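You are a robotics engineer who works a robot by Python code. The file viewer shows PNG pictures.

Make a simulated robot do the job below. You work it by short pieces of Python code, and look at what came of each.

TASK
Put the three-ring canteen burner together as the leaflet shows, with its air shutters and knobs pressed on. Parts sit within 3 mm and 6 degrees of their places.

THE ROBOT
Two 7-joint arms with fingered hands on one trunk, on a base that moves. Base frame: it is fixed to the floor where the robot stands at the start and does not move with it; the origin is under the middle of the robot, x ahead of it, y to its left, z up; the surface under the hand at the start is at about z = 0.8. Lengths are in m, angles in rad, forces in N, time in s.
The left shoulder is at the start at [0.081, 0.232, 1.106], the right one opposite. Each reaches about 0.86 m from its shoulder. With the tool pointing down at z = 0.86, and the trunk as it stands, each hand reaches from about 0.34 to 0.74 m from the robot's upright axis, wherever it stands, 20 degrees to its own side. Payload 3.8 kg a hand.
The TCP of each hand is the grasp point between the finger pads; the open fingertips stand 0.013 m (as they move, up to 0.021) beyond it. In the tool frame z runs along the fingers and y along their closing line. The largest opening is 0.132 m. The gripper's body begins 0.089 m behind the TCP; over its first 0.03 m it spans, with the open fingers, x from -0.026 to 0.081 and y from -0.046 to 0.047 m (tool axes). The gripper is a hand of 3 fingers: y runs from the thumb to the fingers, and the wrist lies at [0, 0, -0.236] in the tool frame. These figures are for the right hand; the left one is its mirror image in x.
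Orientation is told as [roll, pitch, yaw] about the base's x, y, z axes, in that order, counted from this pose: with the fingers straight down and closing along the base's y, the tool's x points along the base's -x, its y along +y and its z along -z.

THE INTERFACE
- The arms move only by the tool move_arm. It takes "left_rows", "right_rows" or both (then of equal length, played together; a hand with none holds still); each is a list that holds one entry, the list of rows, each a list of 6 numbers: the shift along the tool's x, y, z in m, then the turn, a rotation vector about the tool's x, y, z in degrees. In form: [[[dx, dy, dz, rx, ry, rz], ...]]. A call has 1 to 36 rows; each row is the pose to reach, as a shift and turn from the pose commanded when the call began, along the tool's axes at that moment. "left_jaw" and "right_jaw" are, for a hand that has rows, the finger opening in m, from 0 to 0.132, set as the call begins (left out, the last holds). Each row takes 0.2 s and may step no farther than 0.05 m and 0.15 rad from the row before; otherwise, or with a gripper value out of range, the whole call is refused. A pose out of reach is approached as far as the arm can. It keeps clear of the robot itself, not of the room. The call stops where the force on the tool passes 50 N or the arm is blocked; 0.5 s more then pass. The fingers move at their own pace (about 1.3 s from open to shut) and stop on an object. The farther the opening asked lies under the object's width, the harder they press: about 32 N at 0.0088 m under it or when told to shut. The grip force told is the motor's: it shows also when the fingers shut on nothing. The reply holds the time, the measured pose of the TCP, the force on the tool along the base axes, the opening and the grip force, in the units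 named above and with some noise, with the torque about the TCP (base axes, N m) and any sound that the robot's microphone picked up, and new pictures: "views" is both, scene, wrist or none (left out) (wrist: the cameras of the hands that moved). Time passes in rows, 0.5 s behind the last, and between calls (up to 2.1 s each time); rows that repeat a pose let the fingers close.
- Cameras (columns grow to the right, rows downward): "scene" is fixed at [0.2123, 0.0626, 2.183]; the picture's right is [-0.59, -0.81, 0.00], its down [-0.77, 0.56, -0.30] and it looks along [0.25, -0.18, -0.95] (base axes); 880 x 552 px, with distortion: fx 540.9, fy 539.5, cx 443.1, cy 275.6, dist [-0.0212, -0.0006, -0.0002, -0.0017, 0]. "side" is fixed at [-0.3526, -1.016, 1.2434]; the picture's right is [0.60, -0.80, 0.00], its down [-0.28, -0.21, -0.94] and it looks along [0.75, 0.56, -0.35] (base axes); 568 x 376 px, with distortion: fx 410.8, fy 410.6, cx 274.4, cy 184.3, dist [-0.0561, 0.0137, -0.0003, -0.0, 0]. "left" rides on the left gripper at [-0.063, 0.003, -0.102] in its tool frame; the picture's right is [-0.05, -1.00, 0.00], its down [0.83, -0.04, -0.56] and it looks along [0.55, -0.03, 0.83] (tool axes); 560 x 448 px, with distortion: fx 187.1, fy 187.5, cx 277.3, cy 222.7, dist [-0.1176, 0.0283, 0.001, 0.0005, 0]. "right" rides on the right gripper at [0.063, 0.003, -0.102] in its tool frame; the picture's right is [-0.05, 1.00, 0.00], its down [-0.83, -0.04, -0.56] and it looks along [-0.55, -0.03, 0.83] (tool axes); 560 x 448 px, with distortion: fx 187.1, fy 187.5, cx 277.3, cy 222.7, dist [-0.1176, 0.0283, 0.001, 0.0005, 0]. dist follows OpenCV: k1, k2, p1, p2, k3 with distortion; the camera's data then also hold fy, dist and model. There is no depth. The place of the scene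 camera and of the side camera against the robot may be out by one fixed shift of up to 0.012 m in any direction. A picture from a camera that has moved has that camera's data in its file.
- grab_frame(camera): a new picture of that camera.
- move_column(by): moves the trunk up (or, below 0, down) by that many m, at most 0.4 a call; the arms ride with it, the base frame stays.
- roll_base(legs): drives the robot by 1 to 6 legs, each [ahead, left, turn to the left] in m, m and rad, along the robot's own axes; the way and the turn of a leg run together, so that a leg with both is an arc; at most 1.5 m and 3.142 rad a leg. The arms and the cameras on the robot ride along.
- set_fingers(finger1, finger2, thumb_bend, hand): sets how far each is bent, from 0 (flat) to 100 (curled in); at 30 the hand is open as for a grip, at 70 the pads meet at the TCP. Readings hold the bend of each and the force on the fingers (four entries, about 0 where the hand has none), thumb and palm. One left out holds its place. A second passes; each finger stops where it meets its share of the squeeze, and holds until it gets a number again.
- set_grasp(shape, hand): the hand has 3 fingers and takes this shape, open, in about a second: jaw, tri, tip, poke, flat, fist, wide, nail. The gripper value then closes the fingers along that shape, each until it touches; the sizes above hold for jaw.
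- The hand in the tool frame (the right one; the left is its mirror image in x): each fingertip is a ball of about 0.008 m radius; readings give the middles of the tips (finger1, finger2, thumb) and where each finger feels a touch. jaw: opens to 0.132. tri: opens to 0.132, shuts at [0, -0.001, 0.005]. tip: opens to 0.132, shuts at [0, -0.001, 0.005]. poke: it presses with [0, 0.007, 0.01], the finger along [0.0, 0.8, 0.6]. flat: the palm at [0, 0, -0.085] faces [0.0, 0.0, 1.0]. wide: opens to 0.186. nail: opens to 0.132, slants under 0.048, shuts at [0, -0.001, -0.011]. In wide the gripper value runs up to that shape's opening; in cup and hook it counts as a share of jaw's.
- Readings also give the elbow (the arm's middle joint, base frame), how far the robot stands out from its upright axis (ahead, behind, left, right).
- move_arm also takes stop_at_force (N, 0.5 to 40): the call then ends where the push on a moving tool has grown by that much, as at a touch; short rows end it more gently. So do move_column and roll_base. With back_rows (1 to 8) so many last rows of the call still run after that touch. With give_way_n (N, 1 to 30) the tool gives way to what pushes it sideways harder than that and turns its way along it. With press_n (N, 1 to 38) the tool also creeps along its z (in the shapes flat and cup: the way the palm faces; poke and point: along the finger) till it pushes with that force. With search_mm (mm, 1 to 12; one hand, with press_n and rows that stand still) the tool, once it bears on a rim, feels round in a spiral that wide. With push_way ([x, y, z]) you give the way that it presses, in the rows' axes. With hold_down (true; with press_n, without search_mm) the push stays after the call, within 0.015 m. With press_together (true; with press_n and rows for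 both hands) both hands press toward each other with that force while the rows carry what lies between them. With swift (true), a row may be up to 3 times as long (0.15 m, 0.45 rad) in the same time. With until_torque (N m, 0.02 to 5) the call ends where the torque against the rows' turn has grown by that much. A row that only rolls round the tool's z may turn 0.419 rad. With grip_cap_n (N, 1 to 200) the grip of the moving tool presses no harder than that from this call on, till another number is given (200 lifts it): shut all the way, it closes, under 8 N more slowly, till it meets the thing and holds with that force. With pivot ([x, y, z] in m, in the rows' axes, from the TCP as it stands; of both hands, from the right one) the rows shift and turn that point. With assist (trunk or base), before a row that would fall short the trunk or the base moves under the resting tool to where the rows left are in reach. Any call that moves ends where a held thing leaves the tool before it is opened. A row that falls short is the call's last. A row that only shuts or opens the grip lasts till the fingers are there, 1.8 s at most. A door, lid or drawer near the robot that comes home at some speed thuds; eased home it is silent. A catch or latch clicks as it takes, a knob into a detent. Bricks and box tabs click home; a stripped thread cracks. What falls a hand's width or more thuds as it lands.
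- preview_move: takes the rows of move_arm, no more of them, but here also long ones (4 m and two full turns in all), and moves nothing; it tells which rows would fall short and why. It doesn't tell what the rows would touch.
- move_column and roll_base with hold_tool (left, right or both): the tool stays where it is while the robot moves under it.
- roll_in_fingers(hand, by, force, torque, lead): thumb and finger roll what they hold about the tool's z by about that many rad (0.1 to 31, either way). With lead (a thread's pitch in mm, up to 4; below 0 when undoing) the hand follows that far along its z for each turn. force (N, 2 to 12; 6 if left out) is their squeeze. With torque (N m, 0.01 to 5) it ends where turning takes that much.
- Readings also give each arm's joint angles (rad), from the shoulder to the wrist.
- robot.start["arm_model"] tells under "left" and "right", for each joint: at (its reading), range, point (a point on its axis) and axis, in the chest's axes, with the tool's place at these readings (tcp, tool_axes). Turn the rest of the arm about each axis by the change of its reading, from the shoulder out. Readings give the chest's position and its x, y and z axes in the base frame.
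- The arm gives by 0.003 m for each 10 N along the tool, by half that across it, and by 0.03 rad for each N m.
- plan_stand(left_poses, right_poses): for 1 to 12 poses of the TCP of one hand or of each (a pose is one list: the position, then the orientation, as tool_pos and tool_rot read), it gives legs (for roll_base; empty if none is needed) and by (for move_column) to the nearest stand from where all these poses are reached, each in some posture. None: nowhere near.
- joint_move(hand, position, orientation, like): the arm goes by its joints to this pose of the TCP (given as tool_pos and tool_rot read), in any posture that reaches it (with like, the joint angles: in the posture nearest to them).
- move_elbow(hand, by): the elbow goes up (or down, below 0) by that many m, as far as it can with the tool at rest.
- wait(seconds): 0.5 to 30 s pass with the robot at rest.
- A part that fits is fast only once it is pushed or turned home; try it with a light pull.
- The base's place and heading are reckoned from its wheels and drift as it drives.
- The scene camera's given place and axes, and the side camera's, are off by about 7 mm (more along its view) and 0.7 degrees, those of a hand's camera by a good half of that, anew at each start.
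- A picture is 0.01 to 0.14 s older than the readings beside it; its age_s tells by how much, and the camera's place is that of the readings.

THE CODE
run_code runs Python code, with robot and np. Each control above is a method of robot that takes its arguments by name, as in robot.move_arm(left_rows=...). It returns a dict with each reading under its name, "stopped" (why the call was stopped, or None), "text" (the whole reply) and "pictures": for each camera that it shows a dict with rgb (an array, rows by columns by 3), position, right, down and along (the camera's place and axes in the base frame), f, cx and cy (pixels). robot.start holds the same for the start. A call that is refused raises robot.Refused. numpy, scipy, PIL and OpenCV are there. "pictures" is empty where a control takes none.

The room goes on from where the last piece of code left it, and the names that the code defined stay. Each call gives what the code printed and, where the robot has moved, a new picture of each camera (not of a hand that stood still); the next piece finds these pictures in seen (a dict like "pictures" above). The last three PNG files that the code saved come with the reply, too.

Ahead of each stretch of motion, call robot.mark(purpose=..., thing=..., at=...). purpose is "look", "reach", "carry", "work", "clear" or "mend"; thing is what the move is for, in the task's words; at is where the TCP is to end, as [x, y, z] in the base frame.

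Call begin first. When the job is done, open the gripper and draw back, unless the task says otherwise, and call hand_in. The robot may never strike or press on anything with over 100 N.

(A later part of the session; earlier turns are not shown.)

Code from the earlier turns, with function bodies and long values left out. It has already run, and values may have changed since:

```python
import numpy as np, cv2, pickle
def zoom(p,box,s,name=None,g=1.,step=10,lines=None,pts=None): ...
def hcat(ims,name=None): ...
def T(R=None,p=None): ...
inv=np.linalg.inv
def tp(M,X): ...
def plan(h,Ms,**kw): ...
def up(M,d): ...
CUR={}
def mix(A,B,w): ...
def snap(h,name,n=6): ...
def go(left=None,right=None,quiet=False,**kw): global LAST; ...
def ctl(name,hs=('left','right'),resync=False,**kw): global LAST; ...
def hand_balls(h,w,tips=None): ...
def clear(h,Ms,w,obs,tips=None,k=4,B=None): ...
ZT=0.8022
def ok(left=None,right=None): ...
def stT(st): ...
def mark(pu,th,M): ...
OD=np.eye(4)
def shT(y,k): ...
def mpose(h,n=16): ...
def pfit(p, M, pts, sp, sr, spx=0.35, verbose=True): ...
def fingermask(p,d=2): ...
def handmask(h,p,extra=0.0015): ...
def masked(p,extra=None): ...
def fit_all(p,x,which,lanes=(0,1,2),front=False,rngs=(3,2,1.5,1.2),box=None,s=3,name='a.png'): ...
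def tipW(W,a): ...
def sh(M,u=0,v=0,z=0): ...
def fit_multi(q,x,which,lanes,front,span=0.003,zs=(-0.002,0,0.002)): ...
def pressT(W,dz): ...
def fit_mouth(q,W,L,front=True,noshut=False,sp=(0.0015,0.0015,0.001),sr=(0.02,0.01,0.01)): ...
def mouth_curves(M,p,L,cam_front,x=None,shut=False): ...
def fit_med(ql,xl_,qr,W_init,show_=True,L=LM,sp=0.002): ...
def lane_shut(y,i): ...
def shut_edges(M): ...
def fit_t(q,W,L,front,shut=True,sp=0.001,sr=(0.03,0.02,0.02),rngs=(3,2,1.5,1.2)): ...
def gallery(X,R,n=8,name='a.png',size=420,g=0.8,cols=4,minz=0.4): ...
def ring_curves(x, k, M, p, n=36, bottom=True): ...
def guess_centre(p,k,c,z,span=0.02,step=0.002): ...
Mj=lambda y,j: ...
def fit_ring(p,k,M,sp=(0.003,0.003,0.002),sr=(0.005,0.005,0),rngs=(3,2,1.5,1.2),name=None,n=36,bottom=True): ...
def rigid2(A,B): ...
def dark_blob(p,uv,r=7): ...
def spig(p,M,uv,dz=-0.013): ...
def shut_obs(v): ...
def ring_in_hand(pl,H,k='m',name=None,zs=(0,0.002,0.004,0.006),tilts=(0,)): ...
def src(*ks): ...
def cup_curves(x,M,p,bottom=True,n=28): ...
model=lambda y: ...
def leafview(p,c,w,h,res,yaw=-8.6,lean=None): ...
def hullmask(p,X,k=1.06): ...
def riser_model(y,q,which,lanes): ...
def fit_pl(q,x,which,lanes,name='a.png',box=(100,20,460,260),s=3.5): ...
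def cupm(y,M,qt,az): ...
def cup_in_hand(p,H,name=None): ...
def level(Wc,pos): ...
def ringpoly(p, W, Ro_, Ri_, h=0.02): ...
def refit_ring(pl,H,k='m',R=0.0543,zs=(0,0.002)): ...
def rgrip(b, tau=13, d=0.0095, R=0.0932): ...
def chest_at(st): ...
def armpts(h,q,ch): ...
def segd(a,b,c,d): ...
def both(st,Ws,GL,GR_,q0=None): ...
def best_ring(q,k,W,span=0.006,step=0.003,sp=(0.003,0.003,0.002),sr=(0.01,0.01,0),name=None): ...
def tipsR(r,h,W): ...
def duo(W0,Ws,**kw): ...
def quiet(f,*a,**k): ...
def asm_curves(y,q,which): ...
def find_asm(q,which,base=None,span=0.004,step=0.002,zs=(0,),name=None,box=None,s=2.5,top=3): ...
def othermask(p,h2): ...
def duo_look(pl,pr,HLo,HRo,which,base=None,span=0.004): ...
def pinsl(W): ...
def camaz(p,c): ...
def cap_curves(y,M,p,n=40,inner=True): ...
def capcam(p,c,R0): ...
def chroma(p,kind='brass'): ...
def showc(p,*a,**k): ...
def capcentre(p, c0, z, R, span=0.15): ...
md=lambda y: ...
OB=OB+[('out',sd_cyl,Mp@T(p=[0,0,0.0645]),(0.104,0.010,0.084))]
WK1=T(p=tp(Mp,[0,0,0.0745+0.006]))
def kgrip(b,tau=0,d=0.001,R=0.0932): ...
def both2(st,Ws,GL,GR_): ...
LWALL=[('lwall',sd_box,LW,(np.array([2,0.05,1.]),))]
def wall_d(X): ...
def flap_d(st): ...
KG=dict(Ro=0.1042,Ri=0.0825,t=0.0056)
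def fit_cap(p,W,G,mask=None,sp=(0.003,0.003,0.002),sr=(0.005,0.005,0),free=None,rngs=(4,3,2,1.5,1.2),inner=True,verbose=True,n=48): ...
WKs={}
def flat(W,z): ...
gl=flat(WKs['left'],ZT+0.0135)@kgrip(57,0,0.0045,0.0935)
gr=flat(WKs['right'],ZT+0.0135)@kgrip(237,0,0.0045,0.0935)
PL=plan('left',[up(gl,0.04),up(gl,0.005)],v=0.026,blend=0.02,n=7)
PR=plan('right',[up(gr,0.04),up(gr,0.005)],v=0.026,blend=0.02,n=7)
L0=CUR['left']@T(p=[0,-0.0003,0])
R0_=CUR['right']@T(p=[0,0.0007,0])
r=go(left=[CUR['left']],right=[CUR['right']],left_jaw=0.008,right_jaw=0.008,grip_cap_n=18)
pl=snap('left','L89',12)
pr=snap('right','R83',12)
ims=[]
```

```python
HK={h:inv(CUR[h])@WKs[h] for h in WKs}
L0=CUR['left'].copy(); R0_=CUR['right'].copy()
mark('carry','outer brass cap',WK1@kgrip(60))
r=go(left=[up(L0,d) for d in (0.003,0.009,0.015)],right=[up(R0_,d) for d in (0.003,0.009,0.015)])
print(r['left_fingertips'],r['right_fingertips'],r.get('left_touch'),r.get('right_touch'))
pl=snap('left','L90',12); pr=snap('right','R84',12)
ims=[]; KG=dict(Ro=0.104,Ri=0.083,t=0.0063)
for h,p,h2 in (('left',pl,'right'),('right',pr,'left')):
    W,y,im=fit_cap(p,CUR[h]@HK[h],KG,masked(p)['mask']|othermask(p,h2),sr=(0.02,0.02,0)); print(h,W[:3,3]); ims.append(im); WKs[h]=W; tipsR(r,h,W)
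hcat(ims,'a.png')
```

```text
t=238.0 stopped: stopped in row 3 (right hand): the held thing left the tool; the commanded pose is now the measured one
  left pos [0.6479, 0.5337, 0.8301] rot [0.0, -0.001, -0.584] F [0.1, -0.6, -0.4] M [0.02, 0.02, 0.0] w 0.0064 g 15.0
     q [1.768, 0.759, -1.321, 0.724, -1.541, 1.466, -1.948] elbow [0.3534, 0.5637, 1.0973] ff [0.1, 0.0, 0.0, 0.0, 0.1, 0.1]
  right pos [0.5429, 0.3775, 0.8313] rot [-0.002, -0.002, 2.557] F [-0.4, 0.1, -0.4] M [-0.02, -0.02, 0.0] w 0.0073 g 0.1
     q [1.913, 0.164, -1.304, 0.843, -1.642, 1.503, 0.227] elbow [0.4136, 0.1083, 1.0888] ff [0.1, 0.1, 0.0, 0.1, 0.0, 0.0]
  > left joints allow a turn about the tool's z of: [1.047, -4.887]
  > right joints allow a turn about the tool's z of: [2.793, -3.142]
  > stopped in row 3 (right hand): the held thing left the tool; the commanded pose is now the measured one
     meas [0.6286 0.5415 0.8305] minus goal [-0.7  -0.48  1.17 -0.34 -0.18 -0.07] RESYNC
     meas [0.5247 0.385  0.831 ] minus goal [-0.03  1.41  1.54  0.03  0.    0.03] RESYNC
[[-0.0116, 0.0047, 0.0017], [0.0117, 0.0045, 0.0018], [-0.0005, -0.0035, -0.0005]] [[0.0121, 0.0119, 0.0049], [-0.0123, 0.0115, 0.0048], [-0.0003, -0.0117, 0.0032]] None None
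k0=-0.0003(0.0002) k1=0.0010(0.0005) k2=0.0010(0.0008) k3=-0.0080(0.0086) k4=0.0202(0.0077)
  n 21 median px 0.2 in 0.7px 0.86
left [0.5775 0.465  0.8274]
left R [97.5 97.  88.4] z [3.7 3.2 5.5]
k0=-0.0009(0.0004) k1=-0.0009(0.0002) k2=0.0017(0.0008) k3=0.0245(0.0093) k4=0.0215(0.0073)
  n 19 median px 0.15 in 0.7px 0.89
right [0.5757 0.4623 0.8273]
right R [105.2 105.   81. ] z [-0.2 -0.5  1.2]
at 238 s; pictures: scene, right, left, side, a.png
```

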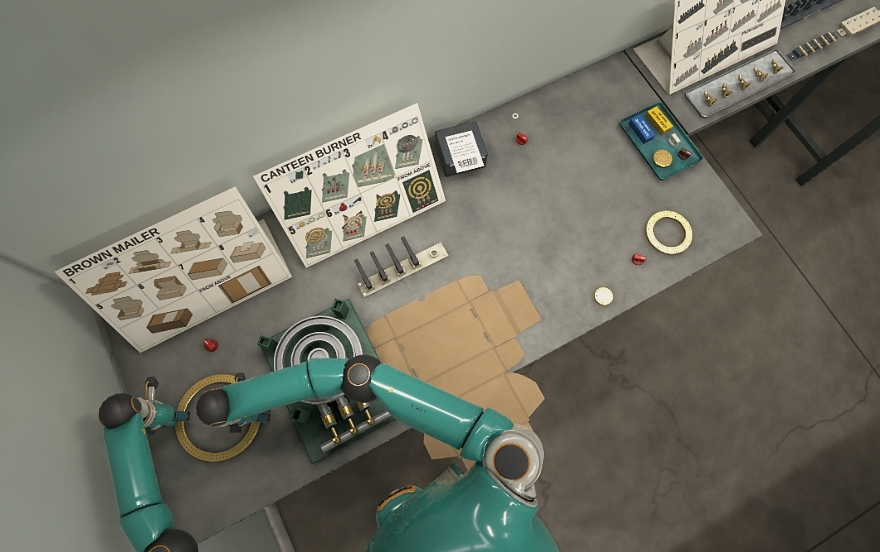

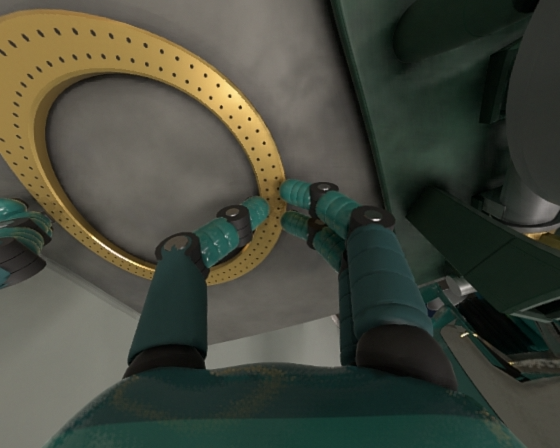

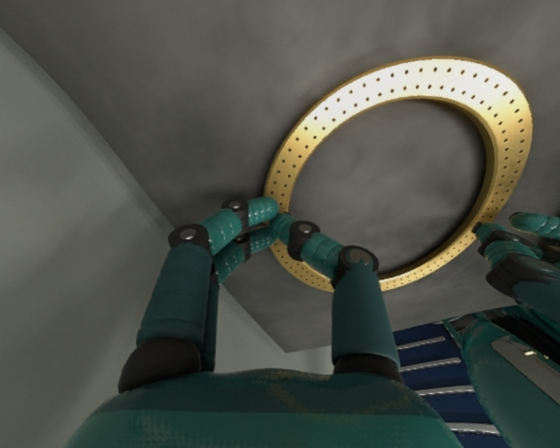

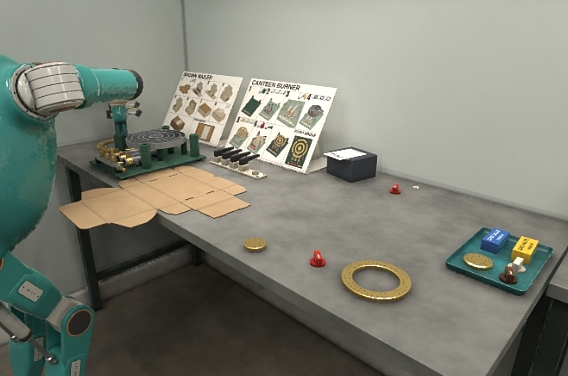

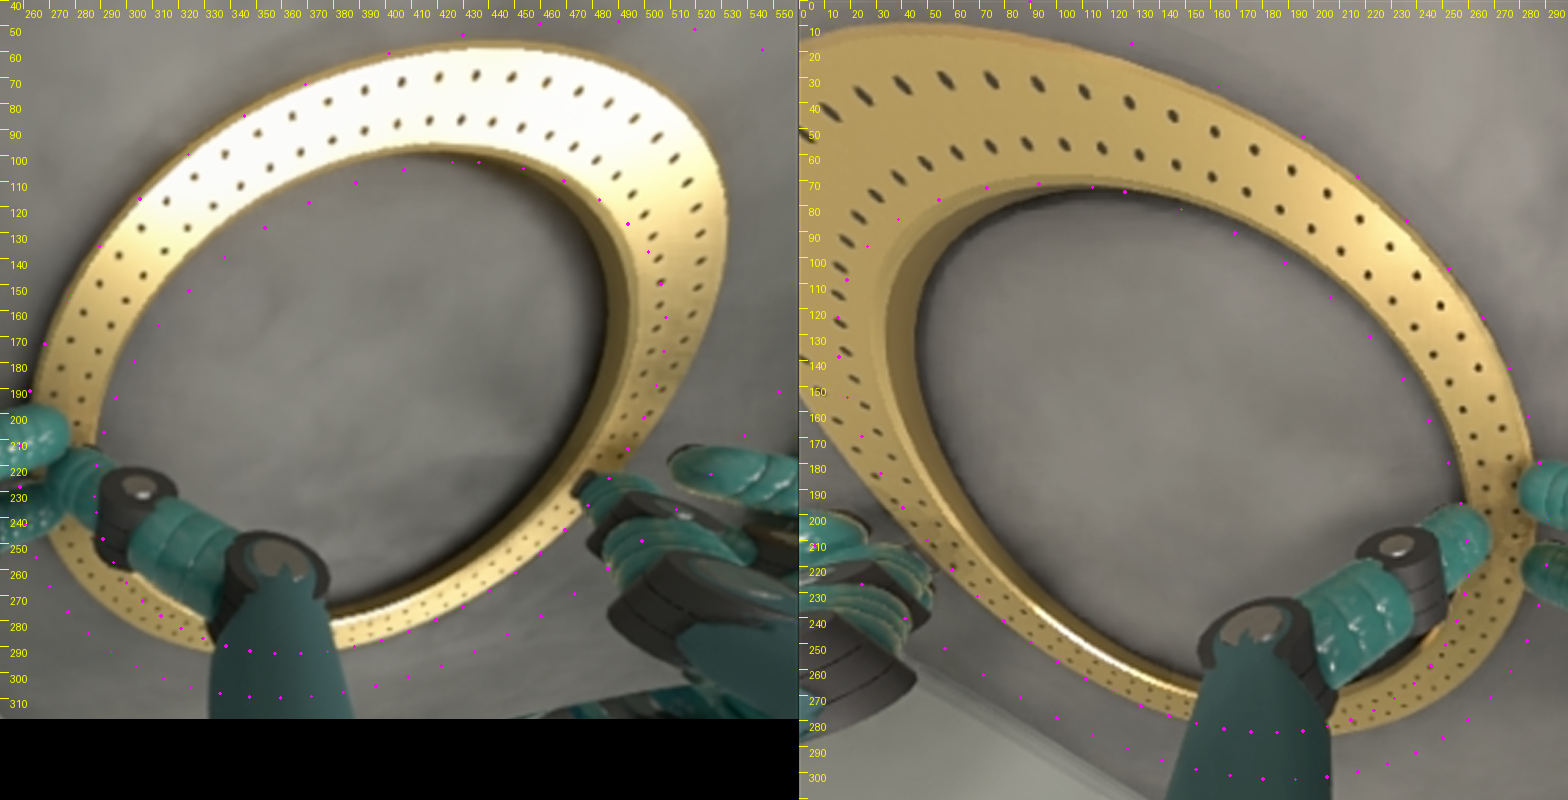

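```python
q=masked(pr); q['mask']=q['mask']|othermask(pr,'left')
for d in (0,0.01,0.02,0.03):
    print(d,clear('right',up(CUR['right'],d),0.132,OB),clear('left',up(CUR['left'],d),0.132,LWALL+OB,k=1))
BL=hand_balls('left',0.132); BR=hand_balls('right',0.132)
XL=tp(CUR['left'],BL[:,:3]); XR=tp(CUR['right'],BR[:,:3]); print('hand-hand',(np.linalg.norm(XL[:,None]-XR[None],axis=2)-BL[:,3][:,None]-BR[:,3][None]).min())
ims=[]
for h,p,h2 in (('left',pl,'right'),('right',pr,'left')):
    W,y,im=fit_cap(p,T(p=[0.5772,0.4628,0.810]),KG,masked(p)['mask']|othermask(p,h2),sr=(0.005,0.005,0)); print(h,W[:3,3]); ims.append(im); WKs[h]=W
hcat(ims,'a.png')
```

```text
0 [('plate', 2.6), ('q4', 22.9), ('out', 34.0), ('r4', 57.2)] [('lwall', 29.9)]
0.01 [('plate', 12.2), ('q4', 22.9), ('out', 32.2), ('r4', 57.3)] [('lwall', 29.9)]
0.02 [('plate', 22.1), ('q4', 22.9), ('out', 30.8), ('r4', 57.7)] [('lwall', 29.9)]
0.03 [('q4', 22.9), ('out', 30.2), ('plate', 32.0), ('r4', 58.3)] [('lwall', 29.9)]
hand-hand 0.019930774855207133
k0=0.0013(0.0001) k1=0.0009(0.0002) k2=-0.0003(0.0003) k3=-0.0013(0.0030) k4=-0.0047(0.0026)
  n 69 median px 0.37 in 0.7px 0.86
left [0.5785 0.4637 0.8097]
k0=0.0001(0.0002) k1=0.0006(0.0001) k2=0.0000(0.0002) k3=-0.0031(0.0029) k4=-0.0011(0.0032)
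  n 61 median px 0.38 in 0.7px 0.79
right [0.5773 0.4634 0.81  ]
at 238 s; pictures: a.png
```

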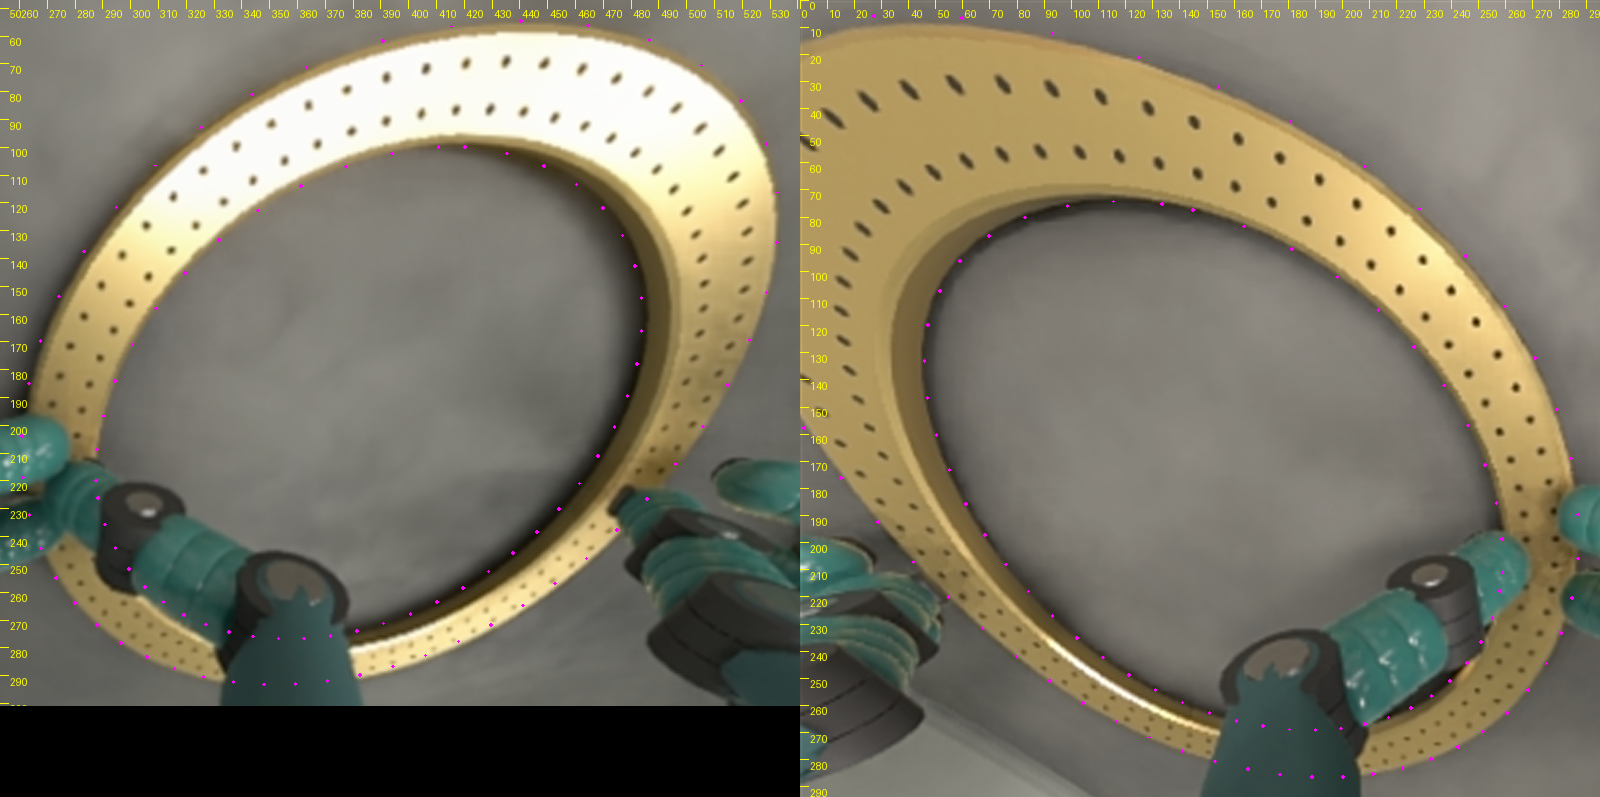

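```python
mark('mend','outer brass cap',up(CUR['left'],0.015))
r=go(left=[up(CUR['left'],d) for d in (0.007,0.015)],right=[up(CUR['right'],d) for d in (0.007,0.015)],left_jaw=0.04,right_jaw=0.04,grip_cap_n=200)
try:
    r=ctl('set_grasp',shape='nail',hand='both')
except robot.Refused as e:
    print('refused',e)
    r=ctl('set_grasp',shape='nail',hand='left'); r=ctl('set_grasp',shape='nail',hand='right')
print(r['text'])
```

```text
t=238.8 stopped: None
  left pos [0.6472, 0.5345, 0.8461] rot [0.0, -0.001, -0.584] F [0.2, 0.0, 0.3] M [-0.01, 0.01, 0.03] w 0.0387 g 0.1
     q [1.787, 0.771, -1.318, 0.737, -1.538, 1.491, -1.943] elbow [0.3511, 0.5678, 1.1031] ff [0.0, 0.0, 0.0, 0.0, 0.0, 0.0]
  right pos [0.5444, 0.3781, 0.845] rot [-0.002, -0.003, 2.557] F [-0.6, 0.0, 0.7] M [0.0, 0.0, 0.03] w 0.0392 g 0.1
     q [1.934, 0.171, -1.293, 0.846, -1.63, 1.524, 0.227] elbow [0.4134, 0.1099, 1.0977] ff [0.1, 0.1, 0.1, 0.0, 0.1, 0.0]
  > left joints allow a turn about the tool's z of: [1.047, -4.887]
  > right joints allow a turn about the tool's z of: [2.793, -3.142]
     meas [0.6279 0.5415 0.8452] minus goal [-0.71  0.03 -0.38  0.01  0.06 -0.06] 
     meas [0.5248 0.3854 0.8444] minus goal [ 0.13  0.45 -1.61 -0.03  0.1   0.02] 
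refused no such shape or hand
t=239.7 stopped: None
  left pos [0.6474, 0.5347, 0.846] rot [0.0, -0.001, -0.584] F [0.0, 0.6, 0.2] M [-0.02, 0.01, 0.02] w 0.1244 g 0.0
     q [1.787, 0.771, -1.318, 0.737, -1.538, 1.491, -1.943] elbow [0.3511, 0.5678, 1.1031] ff [0.0, 0.1, 0.1, 0.0, 0.0, 0.1]
  right pos [0.5446, 0.3781, 0.845] rot [-0.002, -0.003, 2.557] F [-1.1, 0.3, 0.4] M [-0.01, -0.03, 0.0] w 0.0395 g 0.1
     q [1.934, 0.171, -1.293, 0.846, -1.63, 1.524, 0.227] elbow [0.4134, 0.1099, 1.0977] ff [0.1, 0.0, 0.0, 0.0, 0.0, 0.0]
     meas left [0.6281 0.5417 0.8451] minus cur [-0.56  0.22 -0.43  0.01  0.05 -0.06]
     meas right [0.525  0.3854 0.8443] minus cur [ 0.33  0.45 -1.67 -0.03  0.1   0.02]
t=240.6 stopped: None
  left pos [0.6474, 0.5346, 0.846] rot [0.0, -0.001, -0.584] F [0.4, -0.3, 0.3] M [-0.01, -0.04, -0.01] w 0.1322 g 0.0
     q [1.787, 0.771, -1.318, 0.737, -1.538, 1.491, -1.943] elbow [0.3511, 0.5678, 1.1031] ff [0.0, 0.0, 0.0, 0.1, 0.1, 0.0]
  right pos [0.5445, 0.3781, 0.8449] rot [-0.002, -0.003, 2.557] F [0.4, -1.1, 1.0] M [0.02, -0.03, -0.02] w 0.1318 g 0.1
     q [1.934, 0.171, -1.293, 0.846, -1.63, 1.524, 0.227] elbow [0.4134, 0.1099, 1.0977] ff [0.0, 0.0, 0.0, 0.1, 0.0, 0.0]
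     meas left [0.6281 0.5416 0.8451] minus cur [-0.56  0.18 -0.49  0.    0.05 -0.06]
     meas right [0.5249 0.3854 0.8443] minus cur [ 0.22  0.5  -1.71 -0.03  0.11  0.03]
time_s: 240.6
left_tool_pos: [0.6474, 0.5346, 0.846]
left_tool_rot: [0.0, -0.001, -0.584]
left_wrist_force: [0.4, -0.3, 0.3]
left_moment: [-0.01, -0.04, -0.01]
left_width: 0.1322
left_grip_force: 0.0
left_shape: nail
left_bend: [30.0, 30.0, 30.0]
left_finger forces: [0.0, 0.0, 0.0, 0.1, 0.1, 0.0]
left_fingertips: [[-0.0129, 0.0745, 0.005], [0.0117, 0.0738, 0.0045], [0.0004, -0.0748, 0.0046]]
left_joint angles: [1.787, 0.771, -1.318, 0.737, -1.538, 1.491, -1.943]
left_elbow: [0.3511, 0.5678, 1.1031]
right_tool_pos: [0.5445, 0.3781, 0.8449]
right_tool_rot: [-0.002, -0.003, 2.557]
right_wrist_force: [0.4, -1.1, 1.0]
right_moment: [0.02, -0.03, -0.02]
right_width: 0.1318
right_grip_force: 0.1
right_shape: nail
right_bend: [31.0, 31.0, 31.0]
right_finger forces: [0.0, 0.0, 0.0, 0.1, 0.0, 0.0]
right_fingertips: [[0.0121, 0.0732, 0.0062], [-0.0123, 0.0734, 0.0052], [0.0007, -0.0753, 0.0044]]
right_joint angles: [1.934, 0.171, -1.293, 0.846, -1.63, 1.524, 0.227]
right_elbow: [0.4134, 0.1099, 1.0977]
trunk travel left (down, up): [-0.41, 0.071]
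robot x, y, heading: [0.0148, 0.1871, 0.139]
stands out: [0.749, 0.28, 0.393, 0.313]
chest position: [0.0457, 0.1927, 1.112]
chest axes: [[0.9158, 0.1279, -0.3808], [-0.1383, 0.9904, 0.0], [0.3772, 0.0527, 0.9246]]
at 241 s; pictures: scene, right, left, side
```

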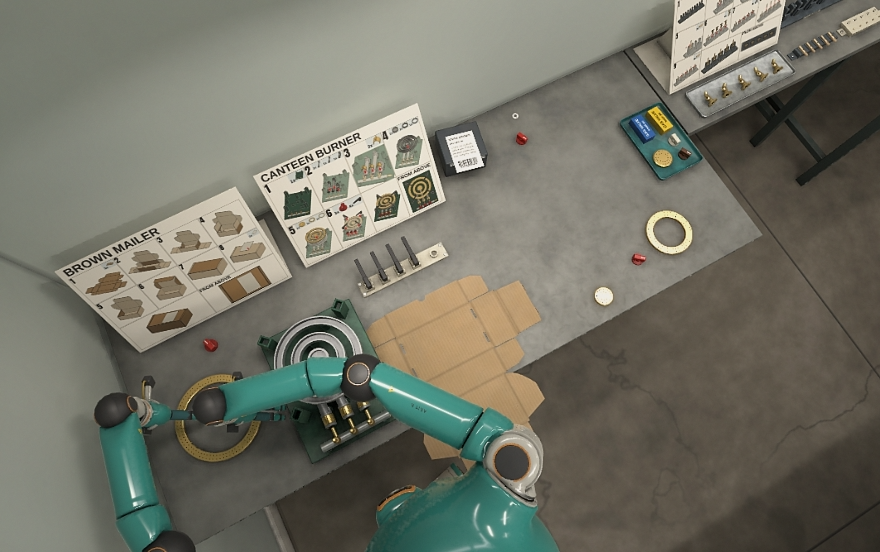

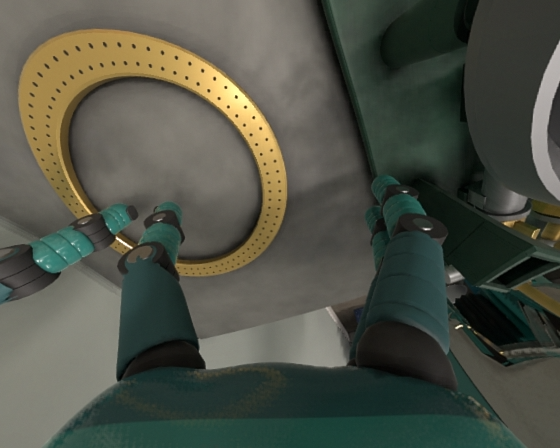

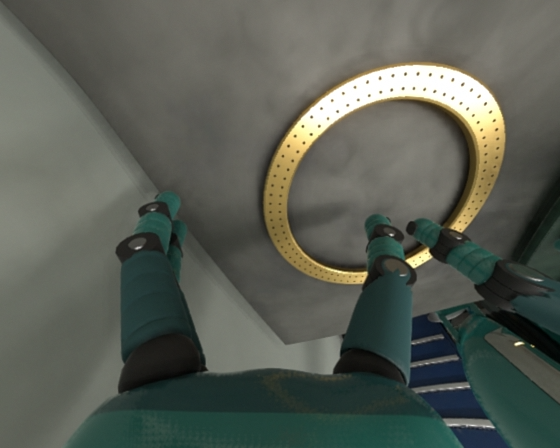

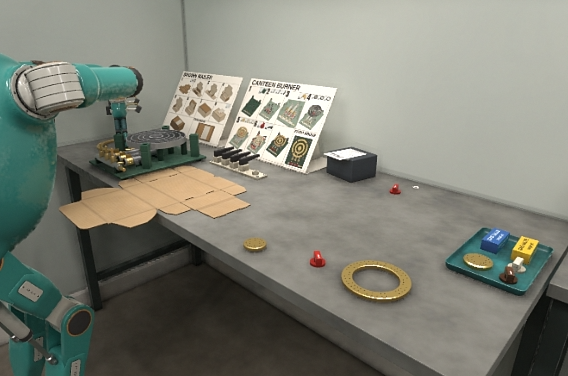

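```python
gl=flat(WKs['left'],0.8235)@kgrip(57,0,0.0045,0.0935); gr=flat(WKs['right'],0.8235)@kgrip(237,0,0.0045,0.0935)
PL=[mix(CUR['left'],gl,t) for t in (0.03,0.12,0.35,0.65,0.9,1)]; PR=[mix(CUR['right'],gr,t) for t in (0.03,0.12,0.35,0.65,0.9,1)]
mark('reach','outer brass cap',up(gl,-0.012))
r=go(left=PL,right=PR,left_jaw=0.031,right_jaw=0.031)
print(r['left_fingertips'],r['right_fingertips'],r['left_bend'])
pl=snap('left','L91',12); pr=snap('right','R85',12)
hcat([zoom(pl,(190,160,370,290),4.5,g=0.8),zoom(pr,(190,160,370,290),4.5,g=0.8)],'a.png')
```

```text
t=244.0 stopped: None
  left pos [0.649, 0.5355, 0.8234] rot [0.0, -0.001, -0.584] F [-0.3, -0.3, 0.0] M [0.01, -0.01, 0.02] w 0.0314 g 0.0
     q [1.759, 0.742, -1.321, 0.693, -1.543, 1.456, -1.965] elbow [0.354, 0.5604, 1.0916] ff [0.0, 0.0, 0.0, 0.0, 0.0, 0.1]
  right pos [0.5453, 0.3771, 0.8224] rot [0.0, -0.003, 2.557] F [-0.1, -0.2, -0.8] M [-0.01, 0.02, -0.01] w 0.0322 g 0.0
     q [1.904, 0.15, -1.311, 0.813, -1.646, 1.491, 0.208] elbow [0.4088, 0.1108, 1.0843] ff [0.0, 0.0, 0.1, 0.0, 0.1, 0.1]
  > left joints allow a turn about the tool's z of: [1.047, -4.887]
  > right joints allow a turn about the tool's z of: [2.793, -3.142]
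     meas [0.6301 0.5432 0.8229] minus goal [ 0.69  1.08 -0.58 -0.01  0.05  0.08] 
     meas [0.527  0.3838 0.8231] minus goal [ 0.65 -1.18 -0.44  0.06  0.17  0.14] 
[[-0.0119, 0.0245, -0.0114], [0.0115, 0.0227, -0.0097], [0.0002, -0.0251, -0.0114]] [[0.0119, 0.0242, -0.0115], [-0.0117, 0.0239, -0.0113], [0.0003, -0.0249, -0.0118]] [65.0, 66.0, 50.0]
at 244 s; pictures: scene, right, left, side, a.png
```

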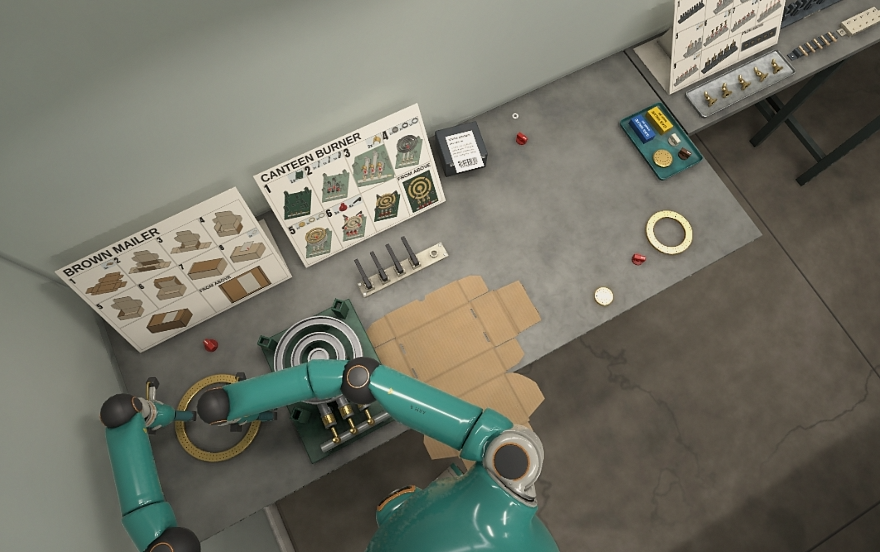

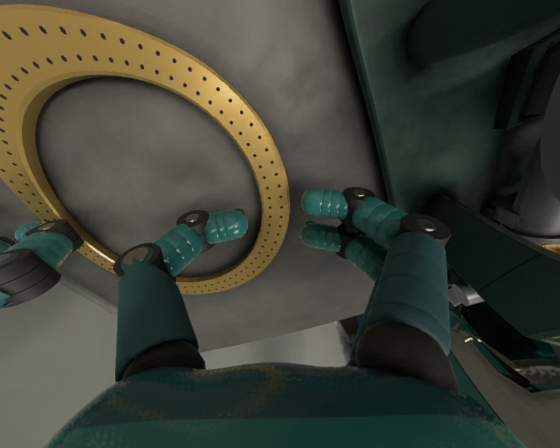

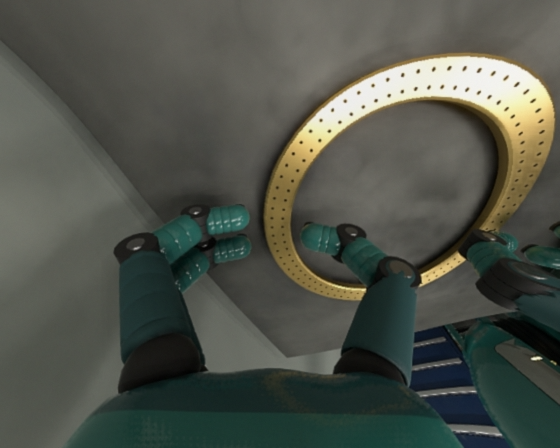

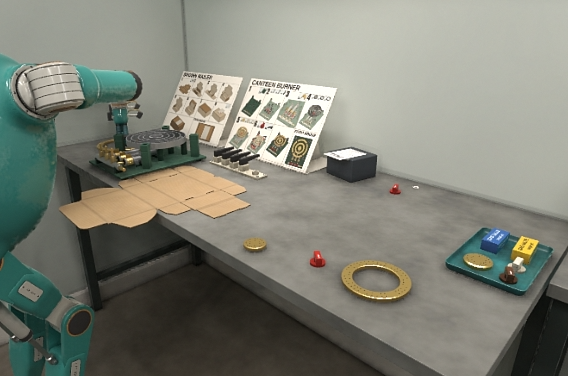

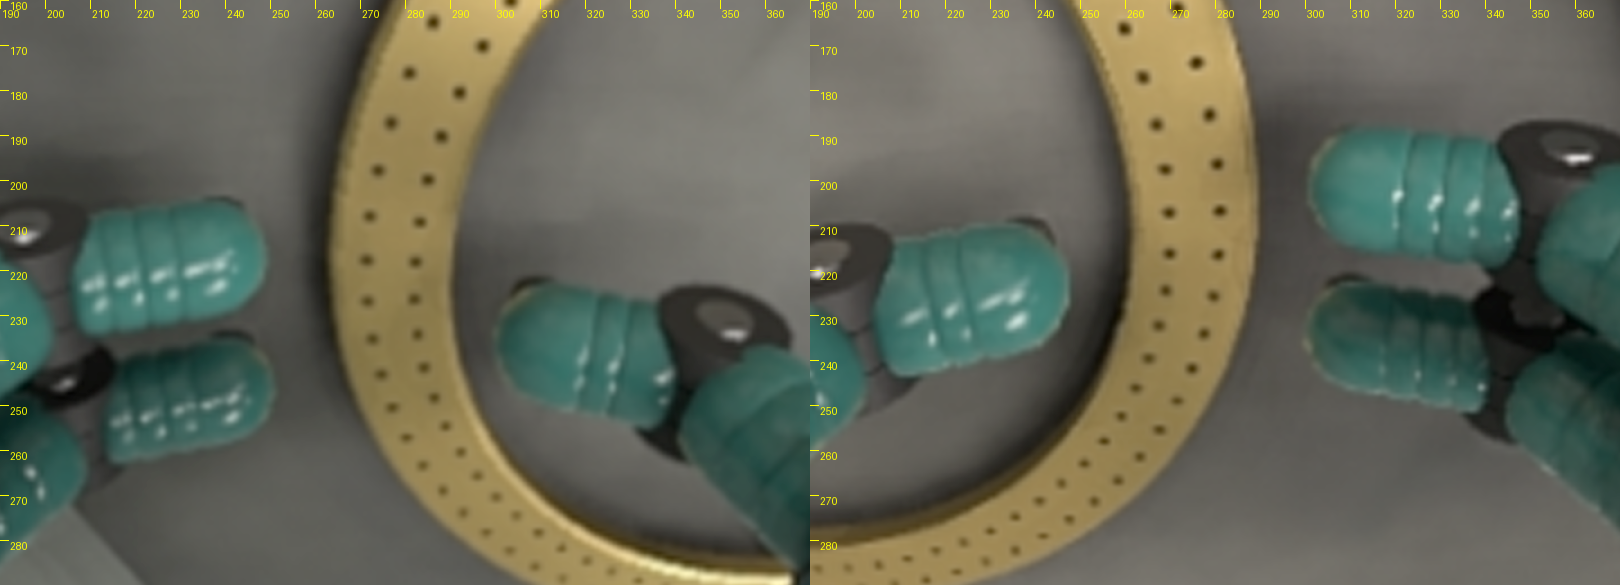

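```python
for h,p,h2 in (('left',pl,'right'),('right',pr,'left')):
    W,y,im=fit_cap(p,WKs[h],KG,masked(p)['mask']|othermask(p,h2),sr=(0.005,0.005,0),verbose=False); WKs[h]=W; print(W[:3,3]); tipsR(r,h,W)
gl=flat(WKs['left'],0.8)@kgrip(57,0,0.0045,0.0938); gr=flat(WKs['right'],0.8)@kgrip(237,0,0.0045,0.0938)
ds=(0.017,0.010,0.005,0.002,0.0005,-0.001,-0.002,-0.003,-0.004)
r=go(left=[up(gl,d) for d in ds],right=[up(gr,d) for d in ds],stop_at_force=2.5)
print(r['left_fingertips'],r['right_fingertips'],r.get('left_touch'),r.get('right_touch'))
```

```text
[0.5777 0.4636 0.8105]
left R [119.2 117.2  68.9] z [24.2 22.6 24.3]
[0.5764 0.4634 0.8104]
right R [118.  117.5  68.2] z [24.2 24.1 24.7]
t=246.6 stopped: stopped in row 9 (left hand): the force on the tool changed by as much as was asked; the commanded pose now lies on the row's line, as far along as the tool got
  left pos [0.6481, 0.5361, 0.7979] rot [0.0, -0.001, -0.584] F [0.7, -0.2, 0.4] M [0.03, -0.01, 0.02] w 0.0312 g 0.1
     q [1.724, 0.719, -1.326, 0.668, -1.55, 1.415, -1.976] elbow [0.3514, 0.5595, 1.0804] ff [0.1, 0.2, 0.0, 0.1, 0.2, 0.0]
  right pos [0.5424, 0.3779, 0.798] rot [0.0, -0.003, 2.557] F [0.8, -0.1, -0.1] M [0.0, 0.02, 0.02] w 0.0321 g 0.0
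     q [1.868, 0.134, -1.332, 0.801, -1.663, 1.452, 0.206] elbow [0.4099, 0.112, 1.0695] ff [0.2, 0.0, 0.0, 0.0, 0.0, 0.1]
  > left joints allow a turn about the tool's z of: [0.873, -4.887]
  > right joints allow a turn about the tool's z of: [2.793, -3.142]
  > stopped in row 9 (left hand): the force on the tool changed by as much as was asked; the commanded pose now lies on the row's line, as far along as the tool got
     meas [0.6285 0.5427 0.7978] minus goal [-0.29  0.42  1.79 -0.06 -0.04  0.11] RESYNC
     meas [0.5246 0.3852 0.7974] minus goal [-0.71  0.46  1.38  0.1   0.12  0.06] RESYNC
[[-0.0119, 0.0229, -0.011], [0.0121, 0.0239, -0.0109], [-0.0009, -0.0239, -0.0123]] [[0.0109, 0.0232, -0.0116], [-0.0117, 0.0239, -0.0113], [0.0003, -0.0249, -0.0118]] None None
at 247 s; pictures: scene, right, left, side
```

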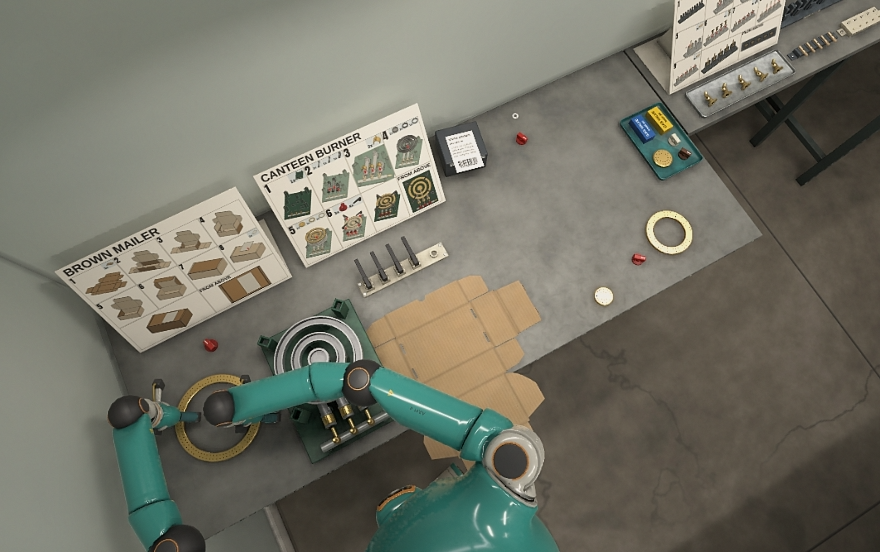

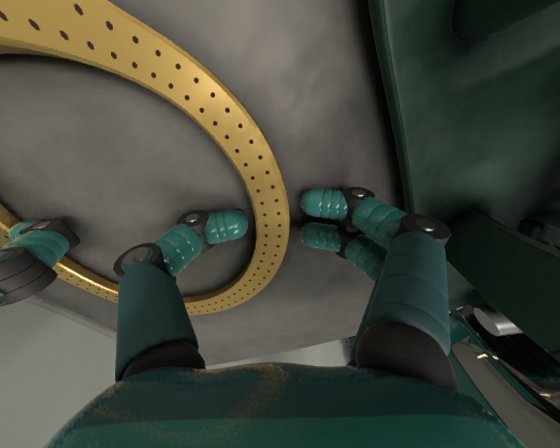

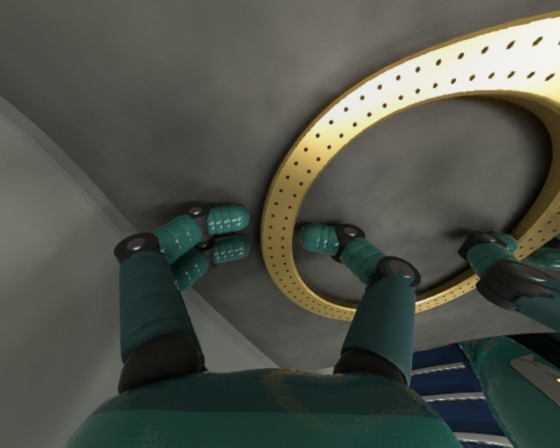

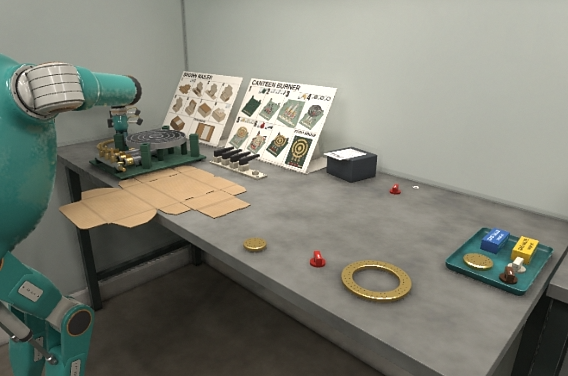

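```python
r=go(left=[CUR['left']]*4,right=[CUR['right']]*4,left_jaw=0.0,right_jaw=0.0,grip_cap_n=12,press_n=3)
print(r['left_fingertips'],r['right_fingertips'],r.get('left_touch'),r.get('right_touch'))
pl=snap('left','L92',12); pr=snap('right','R86',12)
for h,p,h2 in (('left',pl,'right'),('right',pr,'left')):
    W,y,im=fit_cap(p,WKs[h],KG,masked(p)['mask']|othermask(p,h2),sr=(0.01,0.01,0),verbose=False); WKs[h]=W; print(W[:3,3]); tipsR(r,h,W)
hcat([zoom(pl,(190,160,370,290),4.5,g=0.8),zoom(pr,(190,160,370,290),4.5,g=0.8)],'a.png')
```

```text
t=249.1 stopped: None
  left pos [0.6486, 0.5355, 0.7958] rot [0.002, -0.001, -0.584] F [2.0, 1.0, 1.7] M [-0.01, -0.02, 0.0] w 0.0132 g 11.6
     q [1.723, 0.716, -1.326, 0.663, -1.552, 1.412, -1.979] elbow [0.3527, 0.5595, 1.0794] ff [6.3, 6.1, 0.0, 0.1, 9.5, 0.1]
  right pos [0.5428, 0.3782, 0.7963] rot [0.0, -0.002, 2.557] F [-1.7, -2.9, 3.2] M [0.01, 0.01, -0.03] w 0.0126 g 12.3
     q [1.868, 0.131, -1.332, 0.792, -1.665, 1.45, 0.204] elbow [0.4035, 0.1149, 1.0719] ff [8.1, 5.9, 0.1, 0.0, 8.1, 0.0]
  > left joints allow a turn about the tool's z of: [0.873, -4.887]
  > right joints allow a turn about the tool's z of: [2.793, -3.142]
     meas [0.6284 0.5434 0.7961] minus goal [-0.03  0.65 -1.69  0.15 -0.04  0.02] RESYNC
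     meas [0.5249 0.3852 0.7964] minus goal [ 0.28  0.07 -1.01 -0.03 -0.04 -0.03] RESYNC
[[-0.0116, 0.0131, -0.0121], [0.0121, 0.0136, -0.0117], [-0.0002, -0.0171, -0.0129]] [[0.012, 0.013, -0.0101], [-0.0125, 0.0125, -0.0113], [-0.0003, -0.0167, -0.0132]] [[-0.0111, 0.0082, -0.0098], [0.0109, 0.0081, -0.0105], [-0.0001, -0.011, -0.013]] [[0.0114, 0.0096, -0.0088], [-0.0107, 0.0088, -0.0102], [0.0006, -0.0106, -0.0124]]
[0.5774 0.4643 0.8096]
left R [107.8 108.3  76.9] z [-2.  -2.3 -1. ]
[0.5777 0.4644 0.8095]
right R [108.7 108.5  78.5] z [-2.9 -1.7  0.2]
at 249 s; pictures: scene, right, left, side, a.png
```

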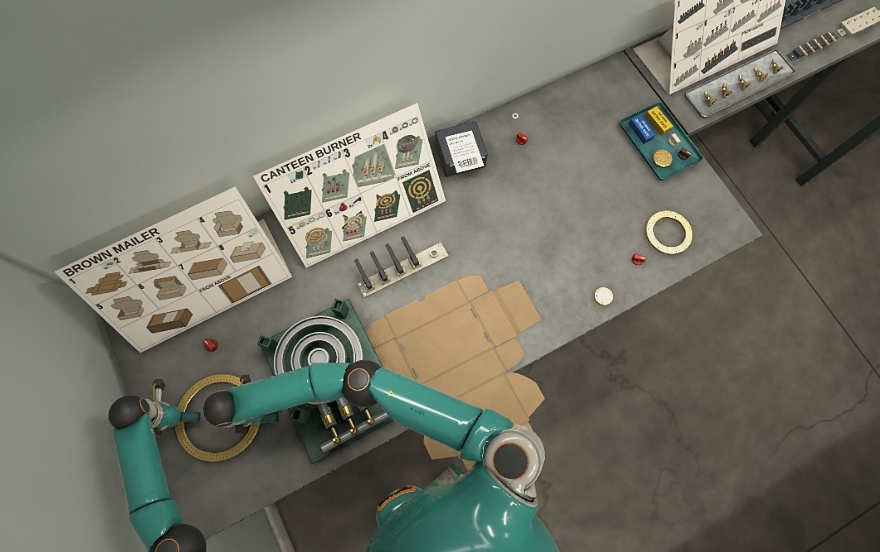

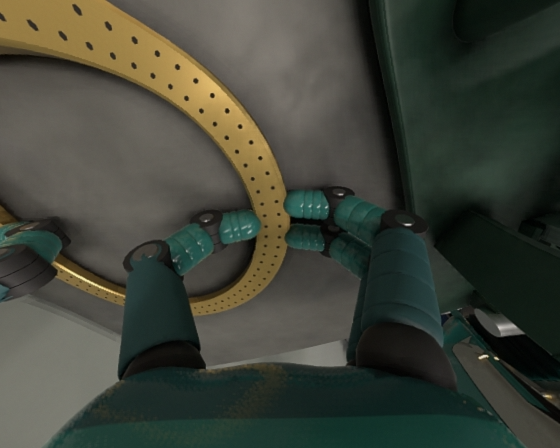

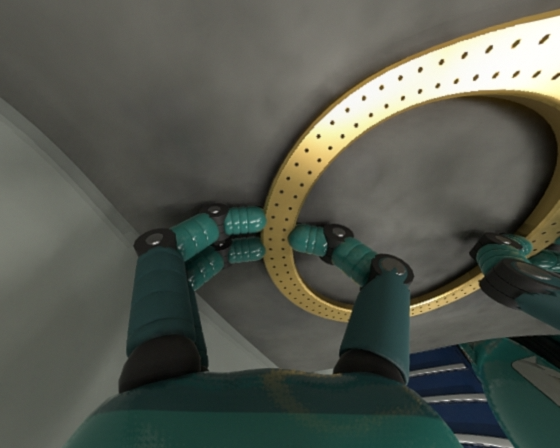

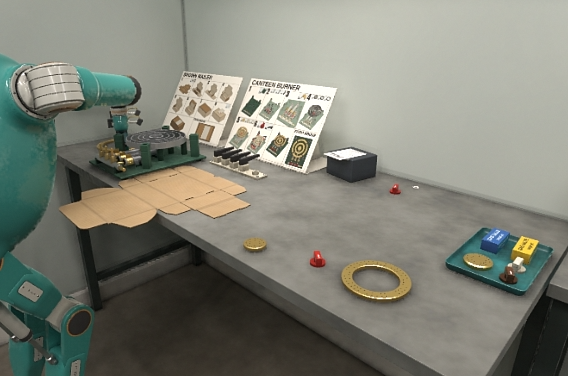

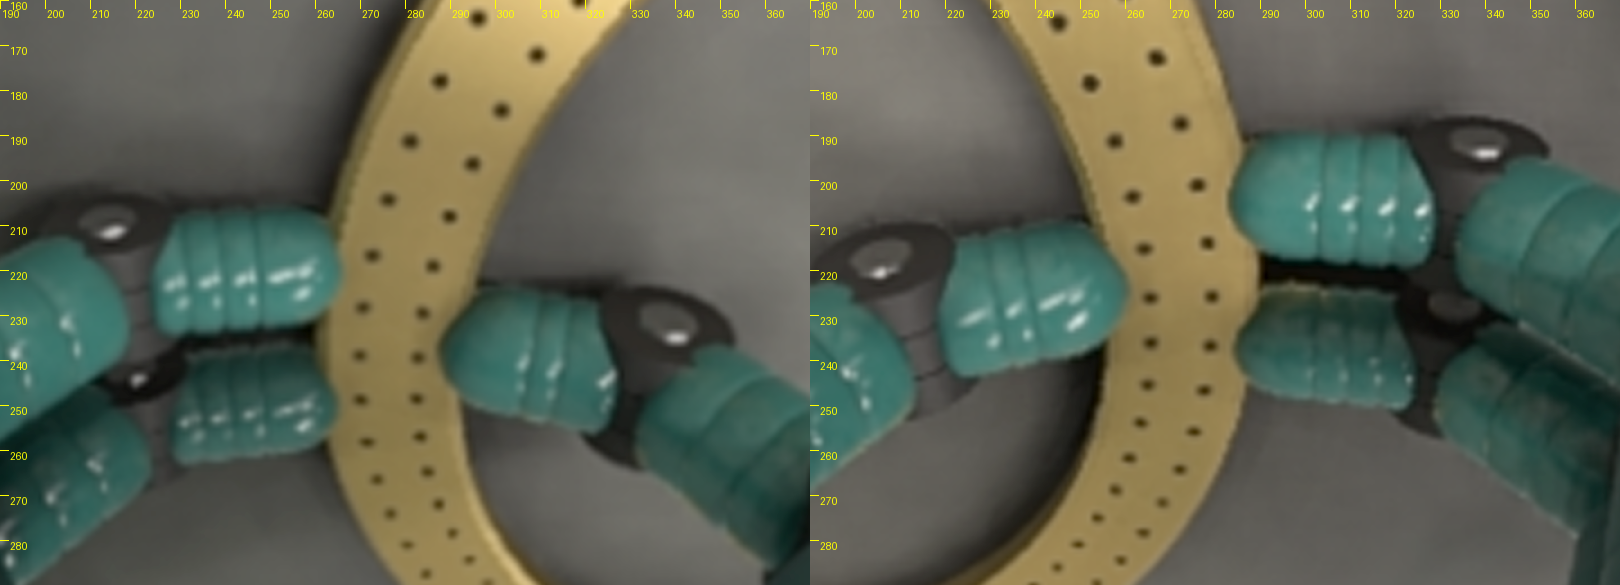

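```python
HK={h:inv(CUR[h])@WKs[h] for h in WKs}
L0=CUR['left'].copy(); R0_=CUR['right'].copy()
mark('carry','outer brass cap',WK1@kgrip(60))
r=go(left=[up(L0,d) for d in (0.004,0.011,0.018)],right=[up(R0_,d) for d in (0.004,0.011,0.018)])
print(r['left_fingertips'],r['right_fingertips'],r.get('left_touch'),r.get('right_touch'))
pl=snap('left','L93',12); pr=snap('right','R87',12)
ims=[]
for h,p,h2 in (('left',pl,'right'),('right',pr,'left')):
    W,y,im=fit_cap(p,CUR[h]@HK[h],KG,masked(p)['mask']|othermask(p,h2),sr=(0.02,0.02,0),rngs=(6,4,3,2,1.5,1.2)); print(h,W[:3,3]); ims.append(im); WKs[h]=W; tipsR(r,h,W)
hcat(ims,'a.png')
```

```text
t=250.2 stopped: None
  left pos [0.6486, 0.5362, 0.8127] rot [0.0, -0.001, -0.584] F [1.2, 1.9, -4.2] M [0.01, 0.02, 0.04] w 0.0118 g 11.8
     q [1.745, 0.74, -1.323, 0.695, -1.548, 1.44, -1.965] elbow [0.3542, 0.5643, 1.0884] ff [4.8, 4.9, 0.0, 0.0, 7.2, 0.0]
  right pos [0.5431, 0.3786, 0.8136] rot [-0.002, -0.003, 2.557] F [-0.9, -1.8, -3.4] M [0.02, -0.04, 0.0] w 0.0111 g 11.9
     q [1.892, 0.148, -1.321, 0.82, -1.651, 1.475, 0.216] elbow [0.409, 0.1115, 1.0807] ff [5.0, 4.3, 0.0, 0.1, 7.0, 0.0]
  > left joints allow a turn about the tool's z of: [1.047, -4.887]
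  > right joints allow a turn about the tool's z of: [2.793, -3.142]
     meas [0.6294 0.5434 0.8124] minus goal [ 0.95  0.04 -1.69 -0.08  0.07 -0.01] 
     meas [0.5251 0.3854 0.8138] minus goal [ 0.2   0.1  -0.59  0.11  0.01  0.12] 
[[-0.0118, 0.0133, -0.0106], [0.0117, 0.013, -0.0111], [-0.0002, -0.0171, -0.0129]] [[0.0119, 0.0126, -0.0104], [-0.0125, 0.0125, -0.0113], [0.0004, -0.0167, -0.0121]] [[-0.0108, 0.0068, -0.011], [0.0105, 0.0071, -0.0113], [-0.0002, -0.0094, -0.0103]] [[0.0105, 0.0068, -0.0099], [-0.0113, 0.0067, -0.011], [-0.0003, -0.0099, -0.0116]]
k0=0.0012(0.0001) k1=-0.0001(0.0002) k2=-0.0010(0.0001) k3=0.0036(0.0029) k4=0.0213(0.0024)
  n 50 median px 0.2 in 0.7px 0.9
left [0.5786 0.4642 0.8265]
left R [107.4 107.3  76.4] z [-1.3 -1.2  0.6]
k0=-0.0002(0.0002) k1=-0.0003(0.0001) k2=-0.0016(0.0003) k3=0.0059(0.0029) k4=0.0043(0.0052)
  n 42 median px 0.54 in 0.7px 0.67
right [0.5775 0.4641 0.8259]
right R [107.9 108.2  78.1] z [-0.7  0.   0.8]
at 250 s; pictures: scene, right, left, side, a.png
```

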